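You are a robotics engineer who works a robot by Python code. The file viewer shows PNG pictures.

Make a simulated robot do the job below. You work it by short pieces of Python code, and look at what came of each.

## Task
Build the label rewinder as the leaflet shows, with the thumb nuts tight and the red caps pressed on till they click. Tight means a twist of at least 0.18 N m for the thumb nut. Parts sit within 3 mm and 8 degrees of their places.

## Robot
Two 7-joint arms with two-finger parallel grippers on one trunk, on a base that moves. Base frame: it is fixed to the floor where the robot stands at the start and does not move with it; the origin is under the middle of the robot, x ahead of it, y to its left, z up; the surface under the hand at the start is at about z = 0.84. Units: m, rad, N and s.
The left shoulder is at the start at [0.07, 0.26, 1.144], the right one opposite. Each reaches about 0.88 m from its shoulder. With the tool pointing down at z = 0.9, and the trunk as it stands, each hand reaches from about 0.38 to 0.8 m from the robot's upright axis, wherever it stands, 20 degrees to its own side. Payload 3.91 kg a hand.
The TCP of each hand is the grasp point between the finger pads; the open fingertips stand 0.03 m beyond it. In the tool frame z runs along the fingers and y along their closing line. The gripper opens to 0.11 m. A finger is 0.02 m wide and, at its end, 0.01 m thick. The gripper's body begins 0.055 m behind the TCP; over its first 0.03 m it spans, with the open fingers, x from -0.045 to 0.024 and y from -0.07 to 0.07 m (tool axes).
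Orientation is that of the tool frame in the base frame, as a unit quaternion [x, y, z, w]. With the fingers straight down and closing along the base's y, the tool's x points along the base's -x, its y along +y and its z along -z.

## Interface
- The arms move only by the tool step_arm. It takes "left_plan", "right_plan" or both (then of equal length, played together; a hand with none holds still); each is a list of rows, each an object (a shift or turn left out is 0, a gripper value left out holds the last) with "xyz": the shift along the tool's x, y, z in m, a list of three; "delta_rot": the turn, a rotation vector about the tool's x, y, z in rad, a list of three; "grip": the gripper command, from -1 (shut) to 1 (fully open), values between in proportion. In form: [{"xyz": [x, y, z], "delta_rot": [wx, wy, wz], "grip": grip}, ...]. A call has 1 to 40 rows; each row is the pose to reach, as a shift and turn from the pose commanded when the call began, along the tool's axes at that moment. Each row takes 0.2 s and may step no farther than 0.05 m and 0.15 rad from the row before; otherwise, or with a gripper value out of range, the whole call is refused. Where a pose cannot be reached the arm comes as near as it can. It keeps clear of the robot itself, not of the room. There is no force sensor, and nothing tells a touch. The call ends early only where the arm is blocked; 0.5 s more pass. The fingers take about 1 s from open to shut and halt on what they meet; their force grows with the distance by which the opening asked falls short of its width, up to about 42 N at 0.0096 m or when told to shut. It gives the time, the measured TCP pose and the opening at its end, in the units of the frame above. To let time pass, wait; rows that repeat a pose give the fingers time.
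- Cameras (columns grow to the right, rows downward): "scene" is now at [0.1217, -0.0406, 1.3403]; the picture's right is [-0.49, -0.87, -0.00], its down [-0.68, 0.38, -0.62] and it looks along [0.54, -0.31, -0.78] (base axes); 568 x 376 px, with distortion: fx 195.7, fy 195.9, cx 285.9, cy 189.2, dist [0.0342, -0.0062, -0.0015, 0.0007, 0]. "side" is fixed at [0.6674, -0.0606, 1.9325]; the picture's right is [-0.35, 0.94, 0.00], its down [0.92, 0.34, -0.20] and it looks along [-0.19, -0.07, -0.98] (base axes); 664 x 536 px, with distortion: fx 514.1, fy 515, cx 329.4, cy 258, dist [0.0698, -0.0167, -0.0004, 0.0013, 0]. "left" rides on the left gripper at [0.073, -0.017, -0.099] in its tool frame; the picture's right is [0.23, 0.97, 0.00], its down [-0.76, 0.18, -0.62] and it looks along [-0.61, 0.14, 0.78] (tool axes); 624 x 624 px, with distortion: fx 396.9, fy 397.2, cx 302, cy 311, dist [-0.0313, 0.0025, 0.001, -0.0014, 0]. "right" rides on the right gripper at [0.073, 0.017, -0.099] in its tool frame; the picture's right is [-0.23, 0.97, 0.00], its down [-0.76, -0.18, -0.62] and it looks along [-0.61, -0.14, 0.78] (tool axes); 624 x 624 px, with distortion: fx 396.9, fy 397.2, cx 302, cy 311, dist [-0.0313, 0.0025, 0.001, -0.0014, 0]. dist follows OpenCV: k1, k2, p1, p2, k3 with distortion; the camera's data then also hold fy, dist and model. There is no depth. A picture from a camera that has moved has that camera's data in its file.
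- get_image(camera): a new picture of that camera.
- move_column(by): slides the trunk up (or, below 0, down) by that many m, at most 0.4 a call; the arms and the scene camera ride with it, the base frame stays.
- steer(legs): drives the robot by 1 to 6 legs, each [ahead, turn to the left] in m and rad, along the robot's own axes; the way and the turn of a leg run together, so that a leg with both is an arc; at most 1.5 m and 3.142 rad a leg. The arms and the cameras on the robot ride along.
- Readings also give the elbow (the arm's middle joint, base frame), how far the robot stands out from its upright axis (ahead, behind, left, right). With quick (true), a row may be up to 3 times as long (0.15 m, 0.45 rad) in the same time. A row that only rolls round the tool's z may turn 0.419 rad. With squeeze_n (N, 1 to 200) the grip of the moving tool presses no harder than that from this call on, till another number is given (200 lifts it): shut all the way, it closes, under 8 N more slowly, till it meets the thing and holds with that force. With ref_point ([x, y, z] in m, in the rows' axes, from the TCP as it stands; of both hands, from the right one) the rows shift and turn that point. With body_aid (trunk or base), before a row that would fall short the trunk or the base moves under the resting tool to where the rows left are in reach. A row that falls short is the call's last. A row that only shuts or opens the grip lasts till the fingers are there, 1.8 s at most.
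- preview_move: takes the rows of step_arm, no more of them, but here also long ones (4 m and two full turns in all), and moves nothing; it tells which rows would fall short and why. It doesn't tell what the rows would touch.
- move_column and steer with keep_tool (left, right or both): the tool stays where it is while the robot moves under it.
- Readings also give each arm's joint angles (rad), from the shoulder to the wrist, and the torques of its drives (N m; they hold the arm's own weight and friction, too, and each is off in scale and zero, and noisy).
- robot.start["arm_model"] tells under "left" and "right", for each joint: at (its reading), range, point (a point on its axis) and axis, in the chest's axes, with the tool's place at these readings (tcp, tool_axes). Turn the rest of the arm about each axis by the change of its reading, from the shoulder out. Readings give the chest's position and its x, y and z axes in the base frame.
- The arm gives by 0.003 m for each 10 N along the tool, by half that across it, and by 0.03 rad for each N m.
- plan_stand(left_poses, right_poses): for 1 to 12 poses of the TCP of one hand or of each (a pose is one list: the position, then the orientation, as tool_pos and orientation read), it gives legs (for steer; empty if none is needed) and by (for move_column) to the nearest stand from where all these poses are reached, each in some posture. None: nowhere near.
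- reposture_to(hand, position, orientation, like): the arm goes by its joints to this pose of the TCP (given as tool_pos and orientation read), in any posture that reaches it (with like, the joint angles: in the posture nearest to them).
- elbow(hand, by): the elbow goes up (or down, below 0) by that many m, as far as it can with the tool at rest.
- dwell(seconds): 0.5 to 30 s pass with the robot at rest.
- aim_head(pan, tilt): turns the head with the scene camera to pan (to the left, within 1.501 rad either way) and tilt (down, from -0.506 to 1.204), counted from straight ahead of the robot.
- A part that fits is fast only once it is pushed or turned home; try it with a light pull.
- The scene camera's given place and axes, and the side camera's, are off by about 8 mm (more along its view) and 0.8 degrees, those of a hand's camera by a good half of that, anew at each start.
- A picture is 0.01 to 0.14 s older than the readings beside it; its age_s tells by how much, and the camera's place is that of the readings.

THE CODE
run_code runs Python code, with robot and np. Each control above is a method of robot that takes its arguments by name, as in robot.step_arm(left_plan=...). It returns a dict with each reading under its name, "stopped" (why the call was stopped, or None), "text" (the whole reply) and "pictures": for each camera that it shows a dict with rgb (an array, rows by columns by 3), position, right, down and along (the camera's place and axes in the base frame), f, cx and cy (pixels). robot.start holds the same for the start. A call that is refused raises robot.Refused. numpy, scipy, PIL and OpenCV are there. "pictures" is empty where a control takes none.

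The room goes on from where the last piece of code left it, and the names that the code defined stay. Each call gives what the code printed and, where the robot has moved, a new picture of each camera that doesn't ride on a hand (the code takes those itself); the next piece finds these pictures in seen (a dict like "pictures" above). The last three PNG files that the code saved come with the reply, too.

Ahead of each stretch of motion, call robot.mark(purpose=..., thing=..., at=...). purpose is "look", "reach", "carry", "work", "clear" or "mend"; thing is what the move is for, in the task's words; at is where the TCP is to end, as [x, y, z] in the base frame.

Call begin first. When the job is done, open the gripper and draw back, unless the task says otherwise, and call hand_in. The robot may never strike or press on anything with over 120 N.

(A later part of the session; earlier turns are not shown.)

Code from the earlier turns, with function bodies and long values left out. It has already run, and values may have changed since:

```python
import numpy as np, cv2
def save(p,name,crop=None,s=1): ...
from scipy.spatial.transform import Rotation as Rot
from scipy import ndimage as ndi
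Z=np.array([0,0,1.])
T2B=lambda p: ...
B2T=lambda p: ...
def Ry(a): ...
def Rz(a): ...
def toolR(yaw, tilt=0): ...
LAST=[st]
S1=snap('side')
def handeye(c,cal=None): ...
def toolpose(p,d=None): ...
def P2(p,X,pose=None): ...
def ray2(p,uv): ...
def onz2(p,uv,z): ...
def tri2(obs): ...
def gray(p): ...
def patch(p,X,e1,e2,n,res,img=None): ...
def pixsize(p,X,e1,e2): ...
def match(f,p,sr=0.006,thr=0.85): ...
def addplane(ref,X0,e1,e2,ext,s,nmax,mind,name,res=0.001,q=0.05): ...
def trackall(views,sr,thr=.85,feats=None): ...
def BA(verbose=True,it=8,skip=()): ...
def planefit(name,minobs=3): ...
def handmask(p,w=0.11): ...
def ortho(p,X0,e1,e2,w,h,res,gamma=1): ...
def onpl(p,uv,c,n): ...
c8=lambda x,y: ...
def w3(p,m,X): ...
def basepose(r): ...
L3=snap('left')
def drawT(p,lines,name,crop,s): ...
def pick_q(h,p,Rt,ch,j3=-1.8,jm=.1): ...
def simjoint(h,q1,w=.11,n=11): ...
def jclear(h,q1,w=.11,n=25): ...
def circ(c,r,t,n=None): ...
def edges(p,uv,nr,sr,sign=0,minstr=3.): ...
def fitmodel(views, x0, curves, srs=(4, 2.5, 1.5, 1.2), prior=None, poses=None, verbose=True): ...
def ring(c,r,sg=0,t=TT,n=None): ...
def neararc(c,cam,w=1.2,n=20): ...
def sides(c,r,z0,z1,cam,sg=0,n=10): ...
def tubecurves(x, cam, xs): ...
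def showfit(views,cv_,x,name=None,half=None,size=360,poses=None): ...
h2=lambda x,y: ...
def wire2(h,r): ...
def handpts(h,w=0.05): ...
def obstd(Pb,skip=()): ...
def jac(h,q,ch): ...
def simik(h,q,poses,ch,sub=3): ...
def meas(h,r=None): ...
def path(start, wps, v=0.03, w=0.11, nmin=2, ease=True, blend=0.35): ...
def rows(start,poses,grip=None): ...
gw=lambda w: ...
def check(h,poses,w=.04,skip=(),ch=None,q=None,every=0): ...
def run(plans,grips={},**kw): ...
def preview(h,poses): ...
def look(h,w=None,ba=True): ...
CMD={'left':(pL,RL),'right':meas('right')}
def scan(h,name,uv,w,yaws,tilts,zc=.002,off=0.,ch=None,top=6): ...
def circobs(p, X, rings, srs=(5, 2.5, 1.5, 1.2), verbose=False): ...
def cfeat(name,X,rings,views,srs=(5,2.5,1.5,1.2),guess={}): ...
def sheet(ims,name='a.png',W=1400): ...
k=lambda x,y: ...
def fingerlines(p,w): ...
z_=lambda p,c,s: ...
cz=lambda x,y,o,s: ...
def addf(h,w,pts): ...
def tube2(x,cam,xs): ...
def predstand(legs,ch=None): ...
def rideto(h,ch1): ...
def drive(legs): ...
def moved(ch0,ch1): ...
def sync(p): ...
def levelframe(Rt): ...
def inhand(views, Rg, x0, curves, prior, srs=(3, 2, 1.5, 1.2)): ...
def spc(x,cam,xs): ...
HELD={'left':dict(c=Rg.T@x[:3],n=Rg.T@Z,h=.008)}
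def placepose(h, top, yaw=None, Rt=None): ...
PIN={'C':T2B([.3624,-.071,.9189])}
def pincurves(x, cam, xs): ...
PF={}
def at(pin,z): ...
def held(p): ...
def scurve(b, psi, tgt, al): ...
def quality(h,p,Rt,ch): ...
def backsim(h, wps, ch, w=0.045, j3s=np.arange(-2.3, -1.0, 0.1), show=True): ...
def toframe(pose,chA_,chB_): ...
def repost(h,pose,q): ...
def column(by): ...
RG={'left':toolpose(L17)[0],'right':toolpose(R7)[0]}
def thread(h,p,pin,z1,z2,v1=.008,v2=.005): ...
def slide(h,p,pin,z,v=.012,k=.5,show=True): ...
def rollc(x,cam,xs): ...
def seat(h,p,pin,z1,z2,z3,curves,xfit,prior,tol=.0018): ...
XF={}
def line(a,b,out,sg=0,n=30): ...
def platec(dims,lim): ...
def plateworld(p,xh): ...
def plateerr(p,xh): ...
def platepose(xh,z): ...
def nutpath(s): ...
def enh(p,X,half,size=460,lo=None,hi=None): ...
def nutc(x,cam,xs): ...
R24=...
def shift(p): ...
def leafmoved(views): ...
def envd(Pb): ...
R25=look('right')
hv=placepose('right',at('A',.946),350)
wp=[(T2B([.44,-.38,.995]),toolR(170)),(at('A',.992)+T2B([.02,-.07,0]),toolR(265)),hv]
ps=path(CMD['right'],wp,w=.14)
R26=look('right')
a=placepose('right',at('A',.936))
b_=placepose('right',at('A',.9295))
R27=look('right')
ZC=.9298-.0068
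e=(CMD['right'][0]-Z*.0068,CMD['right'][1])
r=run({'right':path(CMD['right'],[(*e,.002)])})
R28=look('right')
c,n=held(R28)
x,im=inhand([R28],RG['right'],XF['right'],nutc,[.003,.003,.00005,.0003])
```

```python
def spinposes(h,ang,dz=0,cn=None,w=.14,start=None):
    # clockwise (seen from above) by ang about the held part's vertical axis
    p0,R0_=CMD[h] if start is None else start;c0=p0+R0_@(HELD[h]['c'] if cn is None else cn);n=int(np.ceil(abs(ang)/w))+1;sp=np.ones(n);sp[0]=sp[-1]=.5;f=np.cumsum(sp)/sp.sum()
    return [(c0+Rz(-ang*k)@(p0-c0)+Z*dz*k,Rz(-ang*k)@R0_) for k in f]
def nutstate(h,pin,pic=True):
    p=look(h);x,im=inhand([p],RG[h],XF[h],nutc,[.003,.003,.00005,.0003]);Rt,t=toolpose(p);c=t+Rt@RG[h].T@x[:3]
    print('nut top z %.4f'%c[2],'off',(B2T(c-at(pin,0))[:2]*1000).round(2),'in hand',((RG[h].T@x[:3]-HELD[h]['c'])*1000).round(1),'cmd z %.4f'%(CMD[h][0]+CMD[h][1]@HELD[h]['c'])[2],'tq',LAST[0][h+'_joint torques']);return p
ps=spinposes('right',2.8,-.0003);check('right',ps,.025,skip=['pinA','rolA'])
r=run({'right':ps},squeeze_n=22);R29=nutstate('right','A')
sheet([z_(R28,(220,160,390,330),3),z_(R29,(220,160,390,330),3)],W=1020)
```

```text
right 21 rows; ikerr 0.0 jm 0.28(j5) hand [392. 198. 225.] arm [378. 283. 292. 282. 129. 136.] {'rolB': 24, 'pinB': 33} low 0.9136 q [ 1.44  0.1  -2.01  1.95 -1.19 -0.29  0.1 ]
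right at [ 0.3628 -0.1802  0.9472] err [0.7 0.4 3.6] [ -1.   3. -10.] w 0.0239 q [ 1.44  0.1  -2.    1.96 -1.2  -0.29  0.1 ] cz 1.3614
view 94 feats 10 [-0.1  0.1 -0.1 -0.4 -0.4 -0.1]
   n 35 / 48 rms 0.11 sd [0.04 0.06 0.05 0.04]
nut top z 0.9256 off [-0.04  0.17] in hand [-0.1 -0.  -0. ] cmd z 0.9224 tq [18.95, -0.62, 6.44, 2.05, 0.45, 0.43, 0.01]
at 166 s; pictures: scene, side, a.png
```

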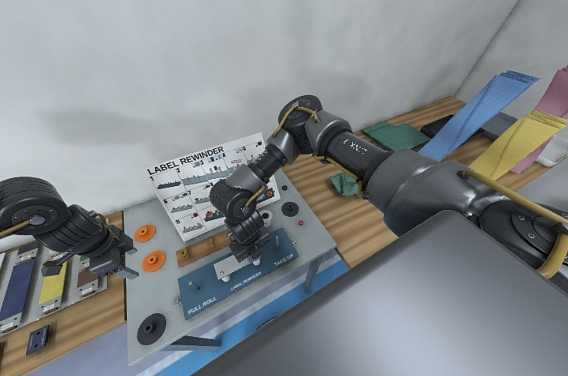

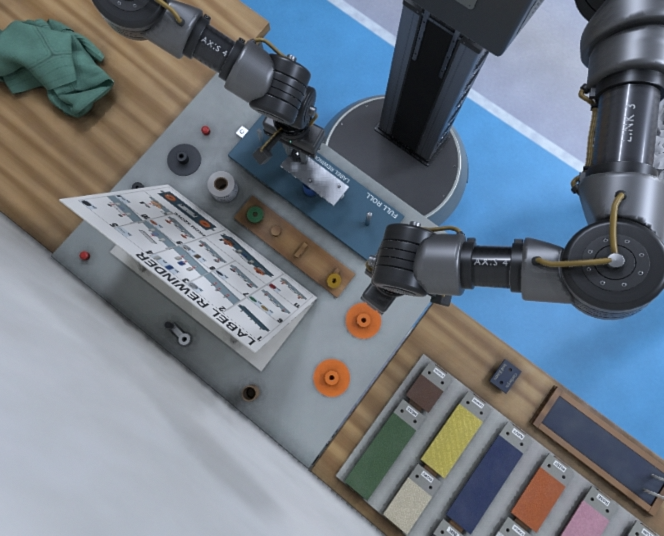

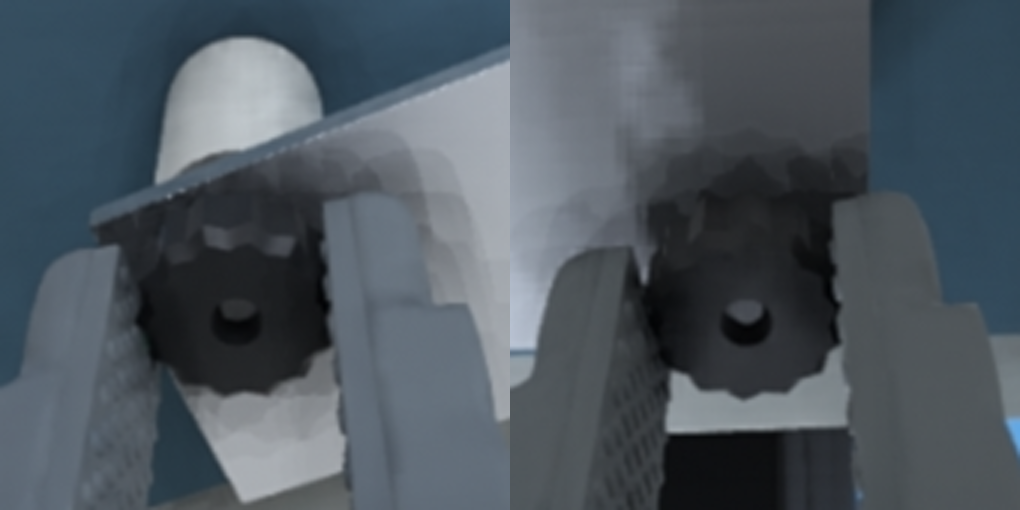

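```python
def knurl(p,h,world=False):
    # phase of the 14 lobes on the far rim, in the tool's frame (rad about vertical)
    Rh,th_=handeye(h);po=(RG[h]@Rh,RG[h]@th_);x,_=inhand([p],RG[h],XF[h],nutc,[.003,.003,.00005,.0003]);c=x[:3]-Z*.0015
    t=neararc(c,po[1],.75,90)+np.pi;rr=np.linspace(.0095,.0145,40);G=np.stack([circ(c,r_,t) for r_ in rr],1);uv=P2(p,G,po).astype(np.float32)
    im=cv2.remap(gray(p),uv[...,0],uv[...,1],cv2.INTER_CUBIC);d=np.abs(ndi.gaussian_filter1d(im,1.5,axis=1,order=1));re=rr[d.argmax(1)];o=[]
    for N in (12,14,16,18):
        A=np.stack([np.cos(N*t),np.sin(N*t),np.ones_like(t),t-t.mean(),(t-t.mean())**2],1);s=np.linalg.lstsq(A,re,rcond=None)[0];o.append((N,round(np.hypot(s[0],s[1])*1000,2),round(np.degrees(np.arctan2(s[1],s[0])/N),1)))
    return o
import io,contextlib
def quiet(f,*a,**k):
    with contextlib.redirect_stdout(io.StringIO()):return f(*a,**k)
for p in (R24,R26,R28,R29):print(p['id'],quiet(knurl,p,'right'))
ps=spinposes('right',2.62,-.0005);check('right',ps,.025,skip=['pinA','rolA'])
r=run({'right':ps});R30=nutstate('right','A');print(quiet(knurl,R30,'right'))
sheet([z_(p,(240,190,370,320),3.5) for p in (R28,R29,R30)])
```

```text
87 [(12, np.float64(0.14), np.float64(3.7)), (14, np.float64(0.43), np.float64(3.5)), (16, np.float64(0.54), np.float64(9.1)), (18, np.float64(0.29), np.float64(-6.7))]
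91 [(12, np.float64(0.34), np.float64(-9.0)), (14, np.float64(0.42), np.float64(-0.1)), (16, np.float64(0.19), np.float64(7.0)), (18, np.float64(0.08), np.float64(0.6))]
93 [(12, np.float64(0.4), np.float64(-9.4)), (14, np.float64(0.45), np.float64(0.1)), (16, np.float64(0.22), np.float64(7.1)), (18, np.float64(0.05), np.float64(3.8))]
94 [(12, np.float64(0.38), np.float64(-2.2)), (14, np.float64(0.45), np.float64(6.1)), (16, np.float64(0.24), np.float64(-10.2)), (18, np.float64(0.01), np.float64(9.6))]
right 20 rows; ikerr 0.0 jm 0.06(j5) hand [392. 197. 223.] arm [379. 281. 282. 268. 128. 138.] {'rolB': 23, 'pinB': 32} low 0.9131 q [ 1.3   0.15 -1.81  1.92 -1.4  -0.34  2.67]
right at [ 0.3624 -0.1803  0.9455] err [-1.3 -0.2  2.4] [ 2.  2. -9.] w 0.0239 q [ 1.42  0.11 -1.96  1.94 -1.24 -0.29  2.71] cz 1.3612
view 95 feats 36 [-0.5  0.   0.4  0.5 -0.5 -0.3]
   n 35 / 48 rms 0.13 sd [0.06 0.06 0.05 0.05]
nut top z 0.9245 off [-0.26  0.15] in hand [-0.3 -0.1 -0. ] cmd z 0.9219 tq [19.84, -0.18, 7.18, 1.61, 0.59, -0.33, -0.02]
[(12, np.float64(0.44), np.float64(-1.8)), (14, np.float64(0.5), np.float64(7.1)), (16, np.float64(0.25), np.float64(-9.1)), (18, np.float64(0.04), np.float64(-8.3))]
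at 170 s; pictures: scene, side, a.png
```

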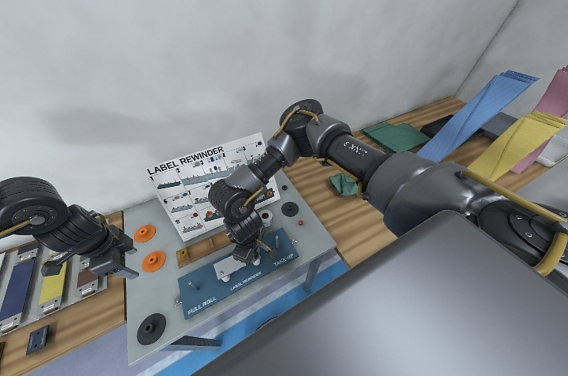

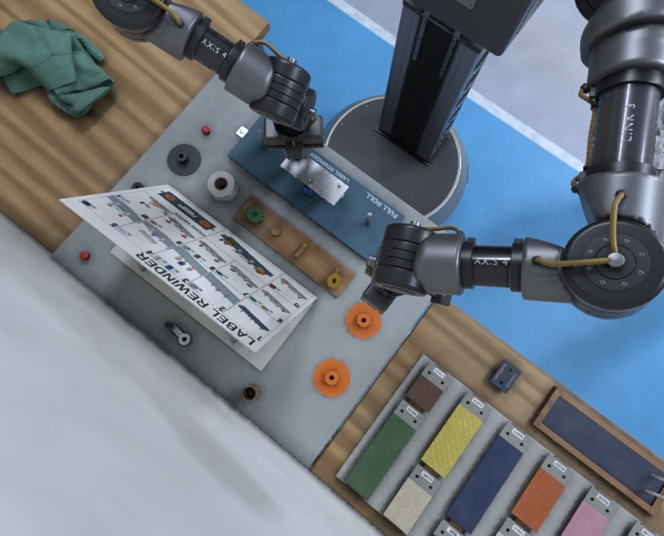

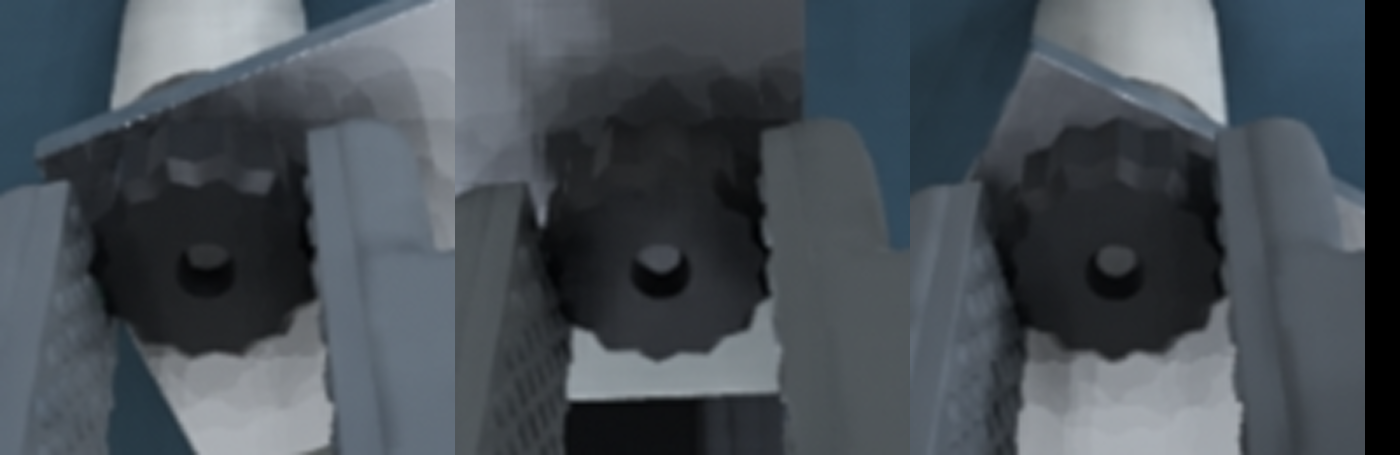

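```python
def rollrun(h,ang,shift=None,grip=None,w=.38,pre=0,Rnew=None,**kw):
    # pure roll about the tool's z; shift (base frame) and small levelling are made in the first row
    p0,R0_=CMD[h];p1=p0+(np.zeros(3) if shift is None else shift);R1=R0_ if Rnew is None else Rnew
    n=int(np.ceil(abs(ang)/w+.8));sp=np.ones(n);sp[0]=.5;sp[-1]=.5
    if n>4:sp[-2]=.8
    while (sp/sp.sum()*abs(ang)).max()>.41:sp=np.insert(sp,1,1)
    f=np.cumsum(sp)/sp.sum();ps=[(p1,R1@Rz(ang*k)) for k in f]
    if shift is not None or Rnew is not None or pre:ps=[(p1,R1)]*max(pre,1)+ps
    return run({h:ps},{} if grip is None else {h:grip},**kw)
def regrip(h,pin,p,ztop,ang,sq=22):
    Rt,t=toolpose(p);Rl=Rot.from_rotvec(np.cross(CMD[h][1][:,2],-Z)).as_matrix()@CMD[h][1]
    tgt=at(pin,ztop+.0215)+(CMD[h][0]-t)*[1,1,0]*.5
    run({h:[(CMD[h][0]+Z*(t[2]-CMD[h][0][2]),CMD[h][1])]},{h:gw(.034)})
    return rollrun(h,-ang,shift=tgt-CMD[h][0],Rnew=Rl)
r=regrip('right','A',R30,.9245,5.35);R31=look('right');Rt,t=toolpose(R31);print('stud in tool',((at('A',.9245)-t)@Rt*1000).round(1))
uv,x,fn=circobs(R31,at('A',.9245),[(.0032,1)],srs=(2,1.2));print(B2T([x[0],x[1],0]))
sheet([z_(R31,(220,160,390,330),3)],W=510)
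```

```text
right at [ 0.3621 -0.1803  0.9462] err [-1.6 -0.2  0.5] [ 0.  2. -5.] w 0.0339 q [ 1.43  0.11 -1.98  1.94 -1.23 -0.28  2.71] cz 1.3604
right at [ 0.3633 -0.1805  0.946 ] err [-0.   0.1  0. ] [ 1.  4. -5.] w 0.0339 q [ 1.62 -0.02 -2.28  1.97 -0.88 -0.2  -2.56] cz 1.3639
view 96 feats 28 [-0.1 -0.  -0.3  0.2 -0.6 -0.4]
stud in tool [-0.1  0.4 21.8]
[ 0.3628 -0.1804  0.    ]
at 174 s; pictures: scene, side, a.png
```

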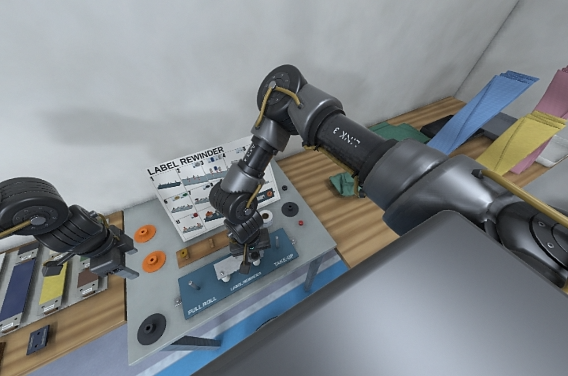

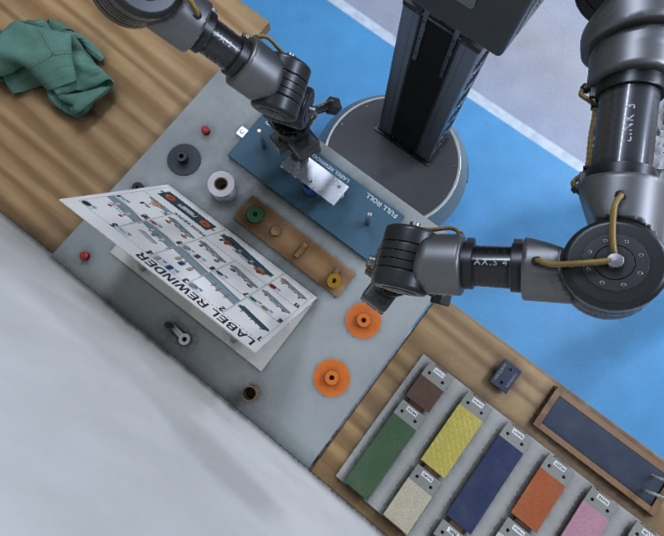

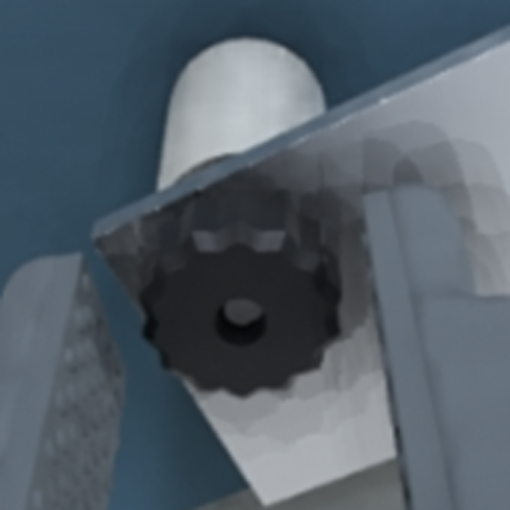

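```python
def regrasp(h,p,pin,ztop):
    r=run({h:[CMD[h]]},{h:-1});Rt,t=toolpose(p);RG[h]=Rt;HELD[h]['c']=np.array([0,0,t[2]-ztop]);HELD[h]['n']=Rt.T@Z;XF[h]=np.r_[Rt@HELD[h]['c'],.0032]
    q=look(h,ba=False);return q
q=regrasp('right',R31,'A',.9245);print(quiet(knurl,q,'right')[1],LAST[0]['right_joint torques'])
r=rollrun('right',5.3,shift=-Z*.0013,w=.3);R32=nutstate('right','A');print(quiet(knurl,R32,'right')[1])
sheet([z_(p,(240,190,370,320),3.5) for p in (q,R32)],W=910)
```

```text
right at [ 0.3621 -0.1801  0.9464] err [-1.2  0.5  0.4] [ 3.  3. -5.] w 0.0248 q [ 1.62 -0.02 -2.28  1.97 -0.88 -0.2  -2.56] cz 1.3639
(14, np.float64(0.67), np.float64(7.4)) [21.79, 0.93, 6.58, 1.07, 0.51, 0.0, -0.1]
right at [ 0.3626 -0.1802  0.9451] err [-0.7  0.4  0.4] [-0. -0. -2.] w 0.0248 q [ 1.41  0.11 -1.97  1.94 -1.23 -0.29  2.65] cz 1.3638
view 98 feats 39 [-0.6  0.1  1.8  0.2 -0.9  0.2]
   n 32 / 48 rms 0.13 sd [0.06 0.08 0.05 0.05]
nut top z 0.9236 off [-0.17  0.18] in hand [-0.1 -0.1 -0. ] cmd z 0.9229 tq [21.33, -0.18, 7.42, 1.88, 0.39, 0.0, -0.02]
(14, np.float64(0.47), np.float64(8.4))
at 180 s; pictures: scene, side, a.png
```

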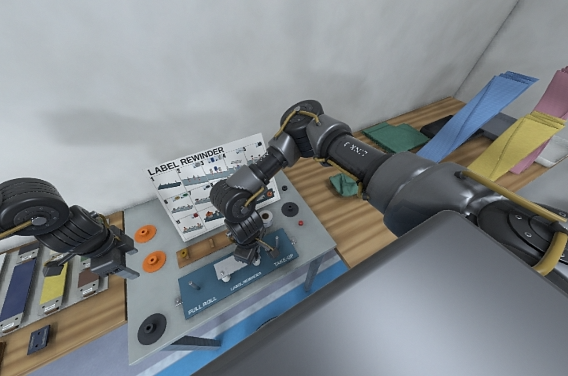

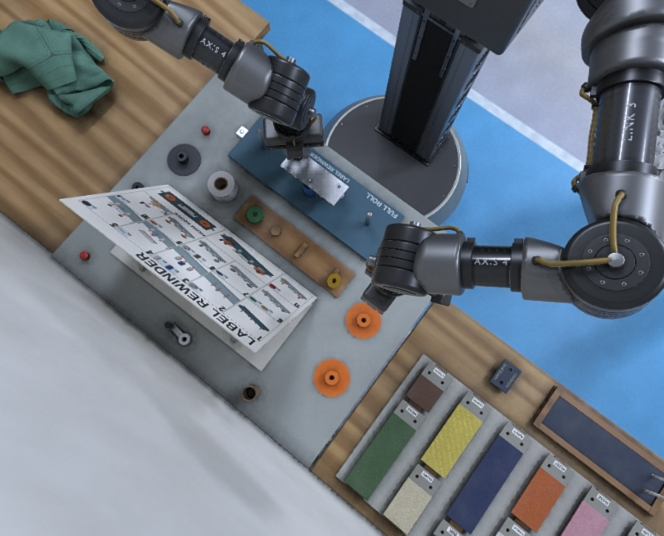

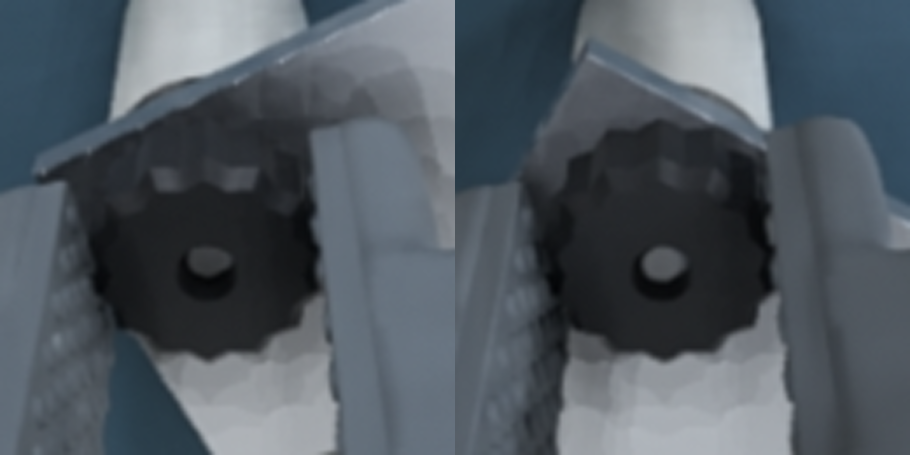

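```python
def stroke(h,pin,p,ztop,ang=5.3,back=5.3,dz=.0012):
    regrip(h,pin,p,ztop,back);p1=quiet(look,h);Rt,t=toolpose(p1);print('stud in tool',((at(pin,ztop)-t)@Rt*1000).round(1))
    q=regrasp(h,p1,pin,ztop);k0=quiet(knurl,q,h)[1]
    rollrun(h,ang,shift=-Z*dz,w=.3);p2=nutstate(h,pin);k1=quiet(knurl,p2,h)[1];print('knurl',k0,k1)
    sheet([z_(p_,(240,190,370,320),3.5) for p_ in (q,p2)],W=910);return p2
R33=stroke('right','A',R32,.9236)
```

```text
right at [ 0.3638 -0.1814  0.9441] err [ 0.5 -0.8 -1.4] [-0. -0.  0.] w 0.034 q [ 1.41  0.11 -1.97  1.94 -1.23 -0.29  2.65] cz 1.3649
right at [ 0.362  -0.1797  0.946 ] err [-1.3  1.   0.9] [ 0. -0. -9.] w 0.034 q [ 1.61 -0.01 -2.27  1.97 -0.9  -0.21 -2.57] cz 1.3633
stud in tool [-0.5 -0.9 21.8]
right at [ 0.3622 -0.18    0.9459] err [-1.1  0.7  0.8] [ 2. -1. -9.] w 0.024 q [ 1.61 -0.01 -2.27  1.97 -0.9  -0.21 -2.57] cz 1.3633
right at [ 0.3615 -0.1804  0.9444] err [-1.8  0.2  0.5] [ 0. -2.  0.] w 0.024 q [ 1.44  0.1  -2.    1.96 -1.21 -0.28  2.68] cz 1.3587
view 101 feats 39 [-0.1 -0.1  0.9  0.9 -0.1  0.2]
   n 37 / 48 rms 0.16 sd [0.05 0.07 0.05 0.04]
nut top z 0.9227 off [-0.37  0.18] in hand [ 0.1 -0.  -0. ] cmd z 0.9221 tq [21.55, 0.6, 6.81, 1.94, -0.48, 0.35, -0.03]
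knurl (14, np.float64(0.57), np.float64(10.6)) (14, np.float64(0.42), np.float64(12.2))
at 190 s; pictures: scene, side, a.png
```

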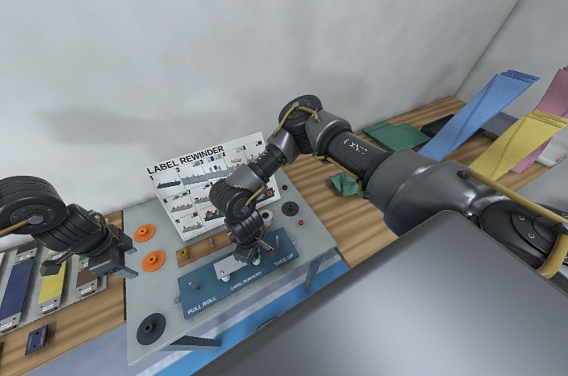

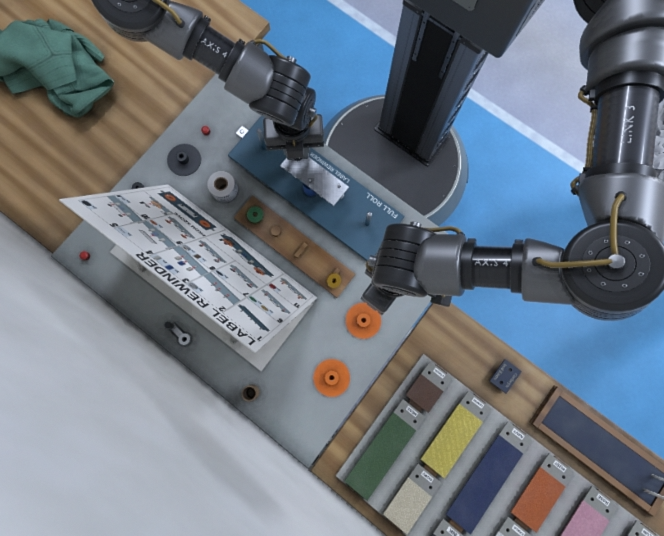

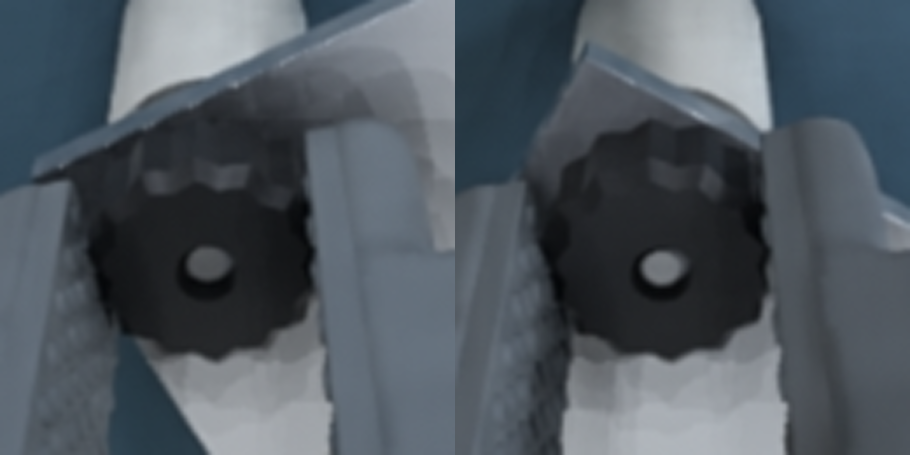

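```python
R34=stroke('right','A',R33,.9227,dz=.001)
```

```text
right at [ 0.3623 -0.1805  0.9452] err [-1.   0.2  0.7] [  2.  -2. -10.] w 0.0339 q [ 1.44  0.1  -2.    1.96 -1.21 -0.28  2.67] cz 1.3588
right at [ 0.3624 -0.1814  0.9439] err [-0.9 -0.7 -0.3] [ 1.  2. -9.] w 0.0339 q [ 1.61 -0.   -2.25  1.97 -0.92 -0.21 -2.57] cz 1.3597
stud in tool [ 0.1  0.3 21.5]
right at [ 0.3627 -0.1808  0.9437] err [-0.6 -0.1 -0.5] [ 1.  2. -9.] w 0.0251 q [ 1.61 -0.   -2.25  1.97 -0.92 -0.21 -2.57] cz 1.3597
right at [ 0.364  -0.1809  0.9437] err [ 0.6 -0.2  0.5] [2. 0. 0.] w 0.0249 q [ 1.41  0.11 -1.96  1.94 -1.24 -0.3   2.66] cz 1.3602
view 104 feats 38 [ 0.2  0.   1.7 -0.7  0.3 -0.4]
   n 40 / 48 rms 0.10 sd [0.04 0.06 0.05 0.03]
nut top z 0.9216 off [-0.08  0.36] in hand [ 0.1 -0.1  0. ] cmd z 0.9217 tq [22.49, 0.2, 7.54, 2.42, -0.62, 0.32, -0.04]
knurl (14, np.float64(0.57), np.float64(-8.0)) (14, np.float64(0.44), np.float64(-8.4))
at 199 s; pictures: scene, side, a.png
```

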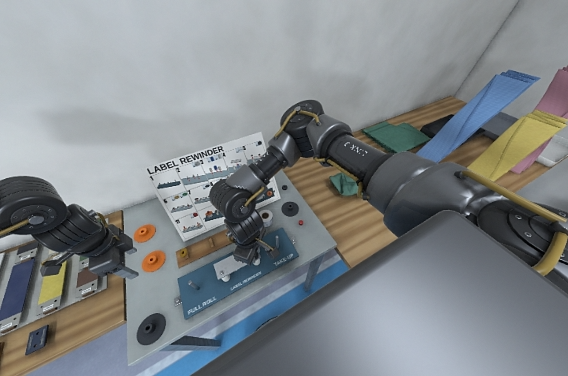

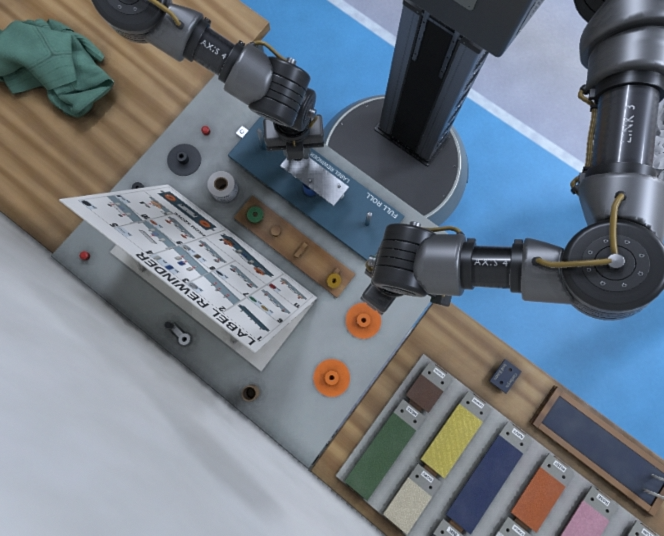

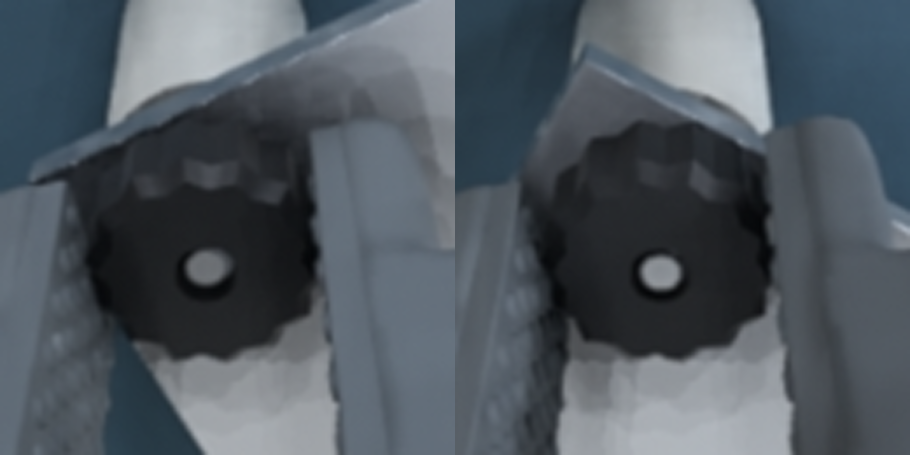

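```python
def laststroke(h,pin,p,ztop,steps,back=5.3):
    regrip(h,pin,p,ztop,back);p1=quiet(look,h);q=regrasp(h,p1,pin,ztop);k0=quiet(knurl,q,h)[1][2];return tighten(h,pin,k0,steps)
def tighten(h,pin,k0,steps):
    for a in steps:
        r=rollrun(h,a,w=.25);p2=nutstate(h,pin);k1=quiet(knurl,p2,h)[1][2];dk=(k1-k0+12.86)%25.71-12.86;print('knurl',k0,k1);k0=k1
        if abs(dk)>3 or abs(r[h+'_joint torques'][6])>.28:break
    save(p2,'a.png',(220,160,390,330),3);return p2,k1
R35,k1=laststroke('right','A',R34,.9216,[1.55,1.1,1.1,1.1])
```

```text
right at [ 0.3628 -0.1815  0.9433] err [-0.5 -0.8  0.2] [ 0. -2. -6.] w 0.0341 q [ 1.41  0.12 -1.96  1.95 -1.24 -0.3   2.66] cz 1.3602
right at [ 0.3621 -0.1792  0.9432] err [-1.1  1.7  0.1] [ 2.  1. -9.] w 0.0341 q [ 1.59  0.01 -2.23  1.96 -0.95 -0.22 -2.58] cz 1.3611
right at [ 0.3623 -0.1791  0.9437] err [-0.8  1.8  0.6] [ 2.  1. -1.] w 0.0242 q [ 1.59  0.01 -2.23  1.96 -0.95 -0.22 -2.57] cz 1.3611
right at [ 0.362  -0.1796  0.9434] err [-1.2  1.4  0.3] [ 2.  4. -7.] w 0.0241 q [ 1.48  0.08 -2.08  1.95 -1.11 -0.26 -1.08] cz 1.3626
view 107 feats 20 [-0.4  0.1 -0.5  0.1 -0.9  0.5]
   n 48 / 48 rms 0.07 sd [0.04 0.04 0.05 0.02]
nut top z 0.9220 off [0.03 0.5 ] in hand [0.4 0.  0. ] cmd z 0.9215 tq [22.98, 0.48, 6.62, 2.14, -0.27, 0.16, -0.11]
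knurl -3.2 -5.4
right at [ 0.3616 -0.1794  0.9433] err [-1.6  1.6  0.2] [ 2.  4. -4.] w 0.024 q [ 1.43  0.11 -1.99  1.95 -1.21 -0.29  0.01] cz 1.3606
view 108 feats 10 [-0.1  0.   0.  -0.  -0.6  0.2]
   n 48 / 48 rms 0.14 sd [0.04 0.04 0.05 0.02]
nut top z 0.9216 off [-0.33  0.31] in hand [0.4 0.  0. ] cmd z 0.9215 tq [22.19, 0.89, 6.77, 1.98, -0.4, 0.01, -0.03]
knurl -5.4 -4.9
right at [ 0.3618 -0.179   0.9431] err [-1.4  1.9  0. ] [ 3. -2.  0.] w 0.024 q [ 1.4   0.12 -1.96  1.94 -1.24 -0.3   1.11] cz 1.3632
view 109 feats 13 [ 0.3 -0.1  0.3  0.3  0.1  0.5]
   n 48 / 48 rms 0.15 sd [0.04 0.04 0.05 0.02]
nut top z 0.9216 off [-0.19  0.36] in hand [ 0.3 -0.   0. ] cmd z 0.9215 tq [22.14, 0.85, 7.45, 1.98, -0.79, 0.59, -0.03]
knurl -4.9 -2.2
right at [ 0.3617 -0.1799  0.9432] err [-1.5  1.1  0.1] [ -2.  -1. -14.] w 0.0242 q [ 1.42  0.11 -1.99  1.94 -1.21 -0.3   2.2 ] cz 1.3621
view 110 feats 27 [-0.1  0.  -0.3 -0.1 -0.9  0.5]
   n 48 / 48 rms 0.10 sd [0.05 0.05 0.05 0.03]
nut top z 0.9217 off [-0.35  0.22] in hand [-0.6  0.  -0. ] cmd z 0.9215 tq [21.82, 0.74, 7.88, 2.47, 0.43, 0.14, 0.21]
knurl -2.2 6.1
at 212 s; pictures: scene, side, a.png
```

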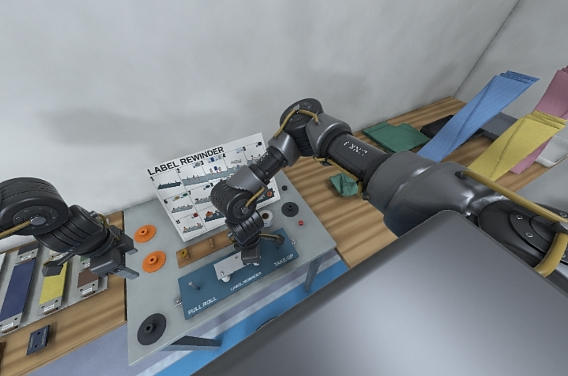

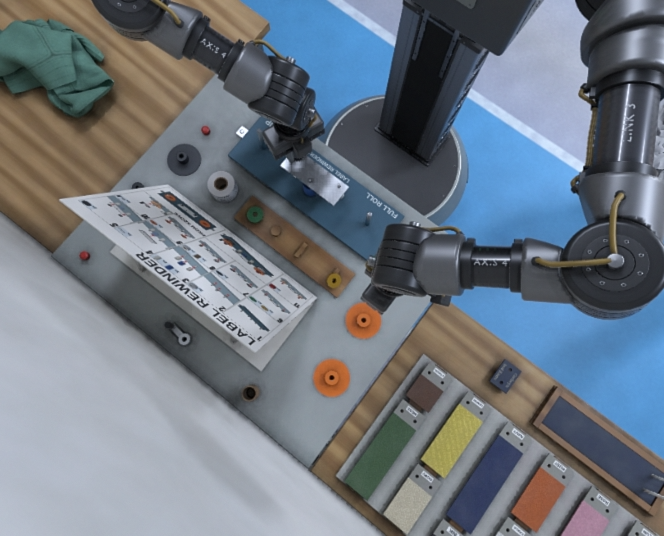

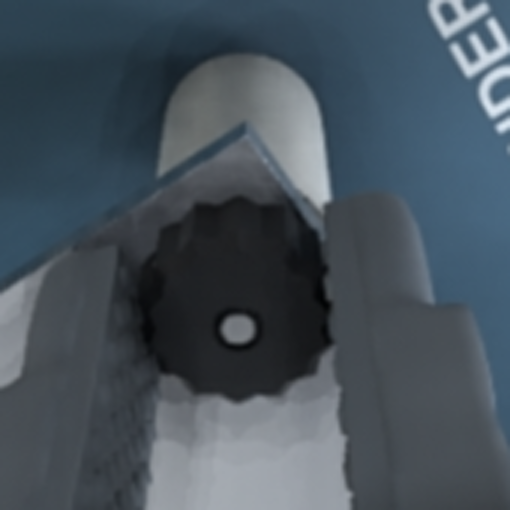

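```python
import inspect
names=['tighten','nutstate','knurl','rollrun','regrip','regrasp','stroke','laststroke','spinposes','run','path','check','look','toolR','gw','placepose','held','thread','slide','seat','inhand','cfeat','circobs','fitmodel','showfit','ortho','drive','predstand','rideto','basepose','stand','column','repost','pick_q','show','gpose','scan','meas','sheet','z_','save','snap','P2','onz2','tri2','onpl','ring','sides','neararc','tube2','rollc','spc','nutc','pincurves','quality','backsim','sync','toolpose','at','enh','leafmoved','quiet']
import dis,io,contextlib
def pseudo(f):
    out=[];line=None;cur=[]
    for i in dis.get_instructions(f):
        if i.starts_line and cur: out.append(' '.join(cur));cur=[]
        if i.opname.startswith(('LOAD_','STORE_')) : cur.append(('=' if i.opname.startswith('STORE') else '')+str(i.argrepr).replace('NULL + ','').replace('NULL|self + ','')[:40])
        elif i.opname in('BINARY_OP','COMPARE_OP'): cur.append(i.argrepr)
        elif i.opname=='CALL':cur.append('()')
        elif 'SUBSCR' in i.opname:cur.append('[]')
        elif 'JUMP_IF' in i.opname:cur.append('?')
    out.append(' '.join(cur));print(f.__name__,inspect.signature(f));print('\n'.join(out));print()
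for f in (run,path,check,look,toolR,gw,fitmodel,ring,sides): pseudo(f)
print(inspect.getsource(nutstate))
```

```text
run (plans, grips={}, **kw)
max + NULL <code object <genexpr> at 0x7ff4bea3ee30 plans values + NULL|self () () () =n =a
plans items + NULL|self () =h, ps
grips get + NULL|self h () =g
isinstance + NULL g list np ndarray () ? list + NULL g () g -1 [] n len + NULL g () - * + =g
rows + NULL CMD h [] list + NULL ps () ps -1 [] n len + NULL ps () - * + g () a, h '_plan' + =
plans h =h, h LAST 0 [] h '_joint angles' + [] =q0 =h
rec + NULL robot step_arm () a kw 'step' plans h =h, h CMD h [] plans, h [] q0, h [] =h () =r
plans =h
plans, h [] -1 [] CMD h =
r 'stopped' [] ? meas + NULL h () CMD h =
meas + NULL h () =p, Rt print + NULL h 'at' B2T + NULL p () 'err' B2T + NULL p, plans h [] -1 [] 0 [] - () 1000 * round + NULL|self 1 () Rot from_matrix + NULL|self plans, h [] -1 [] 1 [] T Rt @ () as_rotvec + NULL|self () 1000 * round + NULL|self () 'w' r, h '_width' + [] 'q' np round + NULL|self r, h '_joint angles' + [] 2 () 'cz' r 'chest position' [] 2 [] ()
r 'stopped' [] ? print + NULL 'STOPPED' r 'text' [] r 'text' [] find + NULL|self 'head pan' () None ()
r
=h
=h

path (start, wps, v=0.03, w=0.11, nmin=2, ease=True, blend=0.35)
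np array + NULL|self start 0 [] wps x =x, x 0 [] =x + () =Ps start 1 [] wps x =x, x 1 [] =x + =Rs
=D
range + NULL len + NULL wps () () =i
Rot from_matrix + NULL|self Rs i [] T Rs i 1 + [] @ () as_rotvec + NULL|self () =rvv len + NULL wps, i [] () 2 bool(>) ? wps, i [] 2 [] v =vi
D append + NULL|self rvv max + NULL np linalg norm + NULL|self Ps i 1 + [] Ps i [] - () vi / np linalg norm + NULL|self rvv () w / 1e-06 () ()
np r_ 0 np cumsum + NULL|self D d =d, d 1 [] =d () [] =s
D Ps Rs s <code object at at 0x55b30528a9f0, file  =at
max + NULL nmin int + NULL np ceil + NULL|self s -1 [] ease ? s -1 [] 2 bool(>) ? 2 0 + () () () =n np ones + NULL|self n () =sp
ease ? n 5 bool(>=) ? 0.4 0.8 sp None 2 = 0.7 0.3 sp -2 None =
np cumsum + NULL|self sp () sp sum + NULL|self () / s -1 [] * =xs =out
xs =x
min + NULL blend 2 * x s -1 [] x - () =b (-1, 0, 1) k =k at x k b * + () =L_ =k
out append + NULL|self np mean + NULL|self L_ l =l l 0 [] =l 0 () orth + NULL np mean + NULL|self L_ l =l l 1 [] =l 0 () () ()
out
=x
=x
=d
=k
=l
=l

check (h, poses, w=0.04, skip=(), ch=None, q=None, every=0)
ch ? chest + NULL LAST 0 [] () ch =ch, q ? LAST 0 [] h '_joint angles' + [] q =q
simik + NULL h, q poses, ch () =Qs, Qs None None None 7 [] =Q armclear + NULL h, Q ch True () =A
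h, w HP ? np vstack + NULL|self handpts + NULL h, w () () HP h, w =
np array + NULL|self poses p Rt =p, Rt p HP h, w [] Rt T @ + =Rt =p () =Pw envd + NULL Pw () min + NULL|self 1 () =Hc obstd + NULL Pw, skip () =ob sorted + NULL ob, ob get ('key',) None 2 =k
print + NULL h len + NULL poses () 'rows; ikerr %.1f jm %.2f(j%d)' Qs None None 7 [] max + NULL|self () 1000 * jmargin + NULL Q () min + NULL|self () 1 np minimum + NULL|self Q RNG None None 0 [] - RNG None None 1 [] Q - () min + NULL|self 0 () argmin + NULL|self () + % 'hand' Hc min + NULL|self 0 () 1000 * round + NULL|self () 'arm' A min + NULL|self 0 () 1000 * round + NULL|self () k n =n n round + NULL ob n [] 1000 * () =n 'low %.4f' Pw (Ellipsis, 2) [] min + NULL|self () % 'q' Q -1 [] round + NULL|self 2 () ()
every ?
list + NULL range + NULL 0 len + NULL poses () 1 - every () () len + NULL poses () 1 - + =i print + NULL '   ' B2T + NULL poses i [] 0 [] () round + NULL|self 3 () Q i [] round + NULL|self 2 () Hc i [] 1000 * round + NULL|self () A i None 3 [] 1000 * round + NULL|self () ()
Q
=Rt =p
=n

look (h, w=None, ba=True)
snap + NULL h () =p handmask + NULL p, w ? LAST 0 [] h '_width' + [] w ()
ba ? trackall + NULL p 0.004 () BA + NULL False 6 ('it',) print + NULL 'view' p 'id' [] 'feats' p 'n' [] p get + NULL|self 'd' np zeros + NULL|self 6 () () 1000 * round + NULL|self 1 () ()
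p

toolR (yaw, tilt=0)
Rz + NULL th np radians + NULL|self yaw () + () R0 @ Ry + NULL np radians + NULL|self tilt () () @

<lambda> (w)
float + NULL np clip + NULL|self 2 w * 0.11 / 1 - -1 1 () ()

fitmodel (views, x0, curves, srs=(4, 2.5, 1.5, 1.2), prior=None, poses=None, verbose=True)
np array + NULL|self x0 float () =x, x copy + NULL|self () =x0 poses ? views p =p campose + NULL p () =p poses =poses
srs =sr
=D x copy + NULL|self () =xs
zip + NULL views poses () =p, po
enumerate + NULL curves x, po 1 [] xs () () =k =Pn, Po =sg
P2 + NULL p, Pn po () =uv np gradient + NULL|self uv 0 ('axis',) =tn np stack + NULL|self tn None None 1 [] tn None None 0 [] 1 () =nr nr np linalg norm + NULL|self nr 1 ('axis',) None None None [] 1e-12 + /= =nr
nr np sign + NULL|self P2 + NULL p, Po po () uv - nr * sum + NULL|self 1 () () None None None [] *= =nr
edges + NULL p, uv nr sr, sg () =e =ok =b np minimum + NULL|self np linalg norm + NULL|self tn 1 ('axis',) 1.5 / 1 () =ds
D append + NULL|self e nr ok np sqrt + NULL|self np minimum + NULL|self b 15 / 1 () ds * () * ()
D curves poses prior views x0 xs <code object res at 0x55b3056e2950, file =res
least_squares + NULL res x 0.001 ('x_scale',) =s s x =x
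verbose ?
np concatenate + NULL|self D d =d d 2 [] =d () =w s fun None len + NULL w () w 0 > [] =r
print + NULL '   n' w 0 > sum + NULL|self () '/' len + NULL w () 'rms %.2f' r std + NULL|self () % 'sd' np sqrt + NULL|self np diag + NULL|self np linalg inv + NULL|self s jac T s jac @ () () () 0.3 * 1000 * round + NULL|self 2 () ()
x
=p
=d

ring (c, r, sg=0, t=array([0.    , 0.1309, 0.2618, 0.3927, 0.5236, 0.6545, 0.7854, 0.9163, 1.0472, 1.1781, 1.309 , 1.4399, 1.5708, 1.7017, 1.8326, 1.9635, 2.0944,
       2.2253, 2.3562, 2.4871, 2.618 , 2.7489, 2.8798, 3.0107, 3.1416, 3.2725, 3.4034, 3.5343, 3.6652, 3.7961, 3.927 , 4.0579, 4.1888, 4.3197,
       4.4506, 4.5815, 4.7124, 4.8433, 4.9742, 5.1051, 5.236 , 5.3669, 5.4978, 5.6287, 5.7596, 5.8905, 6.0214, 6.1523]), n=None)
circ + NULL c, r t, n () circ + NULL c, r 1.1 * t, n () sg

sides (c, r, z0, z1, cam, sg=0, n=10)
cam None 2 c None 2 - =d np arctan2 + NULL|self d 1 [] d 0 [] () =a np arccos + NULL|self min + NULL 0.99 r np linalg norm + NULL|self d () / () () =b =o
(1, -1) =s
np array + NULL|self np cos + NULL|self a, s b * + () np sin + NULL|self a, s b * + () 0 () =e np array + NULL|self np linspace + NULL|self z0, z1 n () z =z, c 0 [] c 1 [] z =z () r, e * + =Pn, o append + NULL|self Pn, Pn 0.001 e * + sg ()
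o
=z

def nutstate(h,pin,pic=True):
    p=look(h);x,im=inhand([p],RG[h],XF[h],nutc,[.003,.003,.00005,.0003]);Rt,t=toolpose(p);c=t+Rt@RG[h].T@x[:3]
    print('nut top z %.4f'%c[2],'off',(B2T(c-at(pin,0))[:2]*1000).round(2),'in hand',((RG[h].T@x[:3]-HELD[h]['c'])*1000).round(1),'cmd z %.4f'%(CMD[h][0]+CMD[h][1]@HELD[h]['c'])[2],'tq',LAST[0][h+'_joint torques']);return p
at 212 s; pictures: none, as the robot has not moved
```

```python
h='right'
print(LAST[0][h+'_joint torques'],LAST[0][h+'_joint angles'])
robot.mark(purpose='work',thing='thumb nut',at=CMD[h][0].tolist())
r=rollrun(h,.25,w=.15,squeeze_n=28)
p2=nutstate(h,'A');k2=quiet(knurl,p2,h);print(k1,k2)
sheet([z_(p_,(220,160,390,330),3) for p_ in (R35,p2)],W=1020);R36=p2
```

```text
[21.82, 0.74, 7.88, 2.47, 0.43, 0.14, 0.21] [1.421, 0.11, -1.99, 1.943, -1.213, -0.297, 2.197]
right at [ 0.3617 -0.1794  0.9432] err [-1.5  1.5  0.1] [  2.   1. -13.] w 0.025 q [ 1.4   0.11 -1.96  1.94 -1.24 -0.3   2.44] cz 1.3621
view 111 feats 38 [-0.3  0.   0.   0.  -0.8  0.5]
   n 48 / 48 rms 0.09 sd [0.04 0.05 0.05 0.03]
nut top z 0.9216 off [-0.22  0.32] in hand [-0.4 -0.1 -0. ] cmd z 0.9215 tq [21.65, 0.49, 8.01, 1.74, 0.33, 0.06, 0.19]
6.1 [(12, np.float64(0.41), np.float64(1.1)), (14, np.float64(0.48), np.float64(-5.4)), (16, np.float64(0.24), np.float64(-10.2)), (18, np.float64(0.03), np.float64(-3.7))]
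at 213 s; pictures: scene, side, a.png
```

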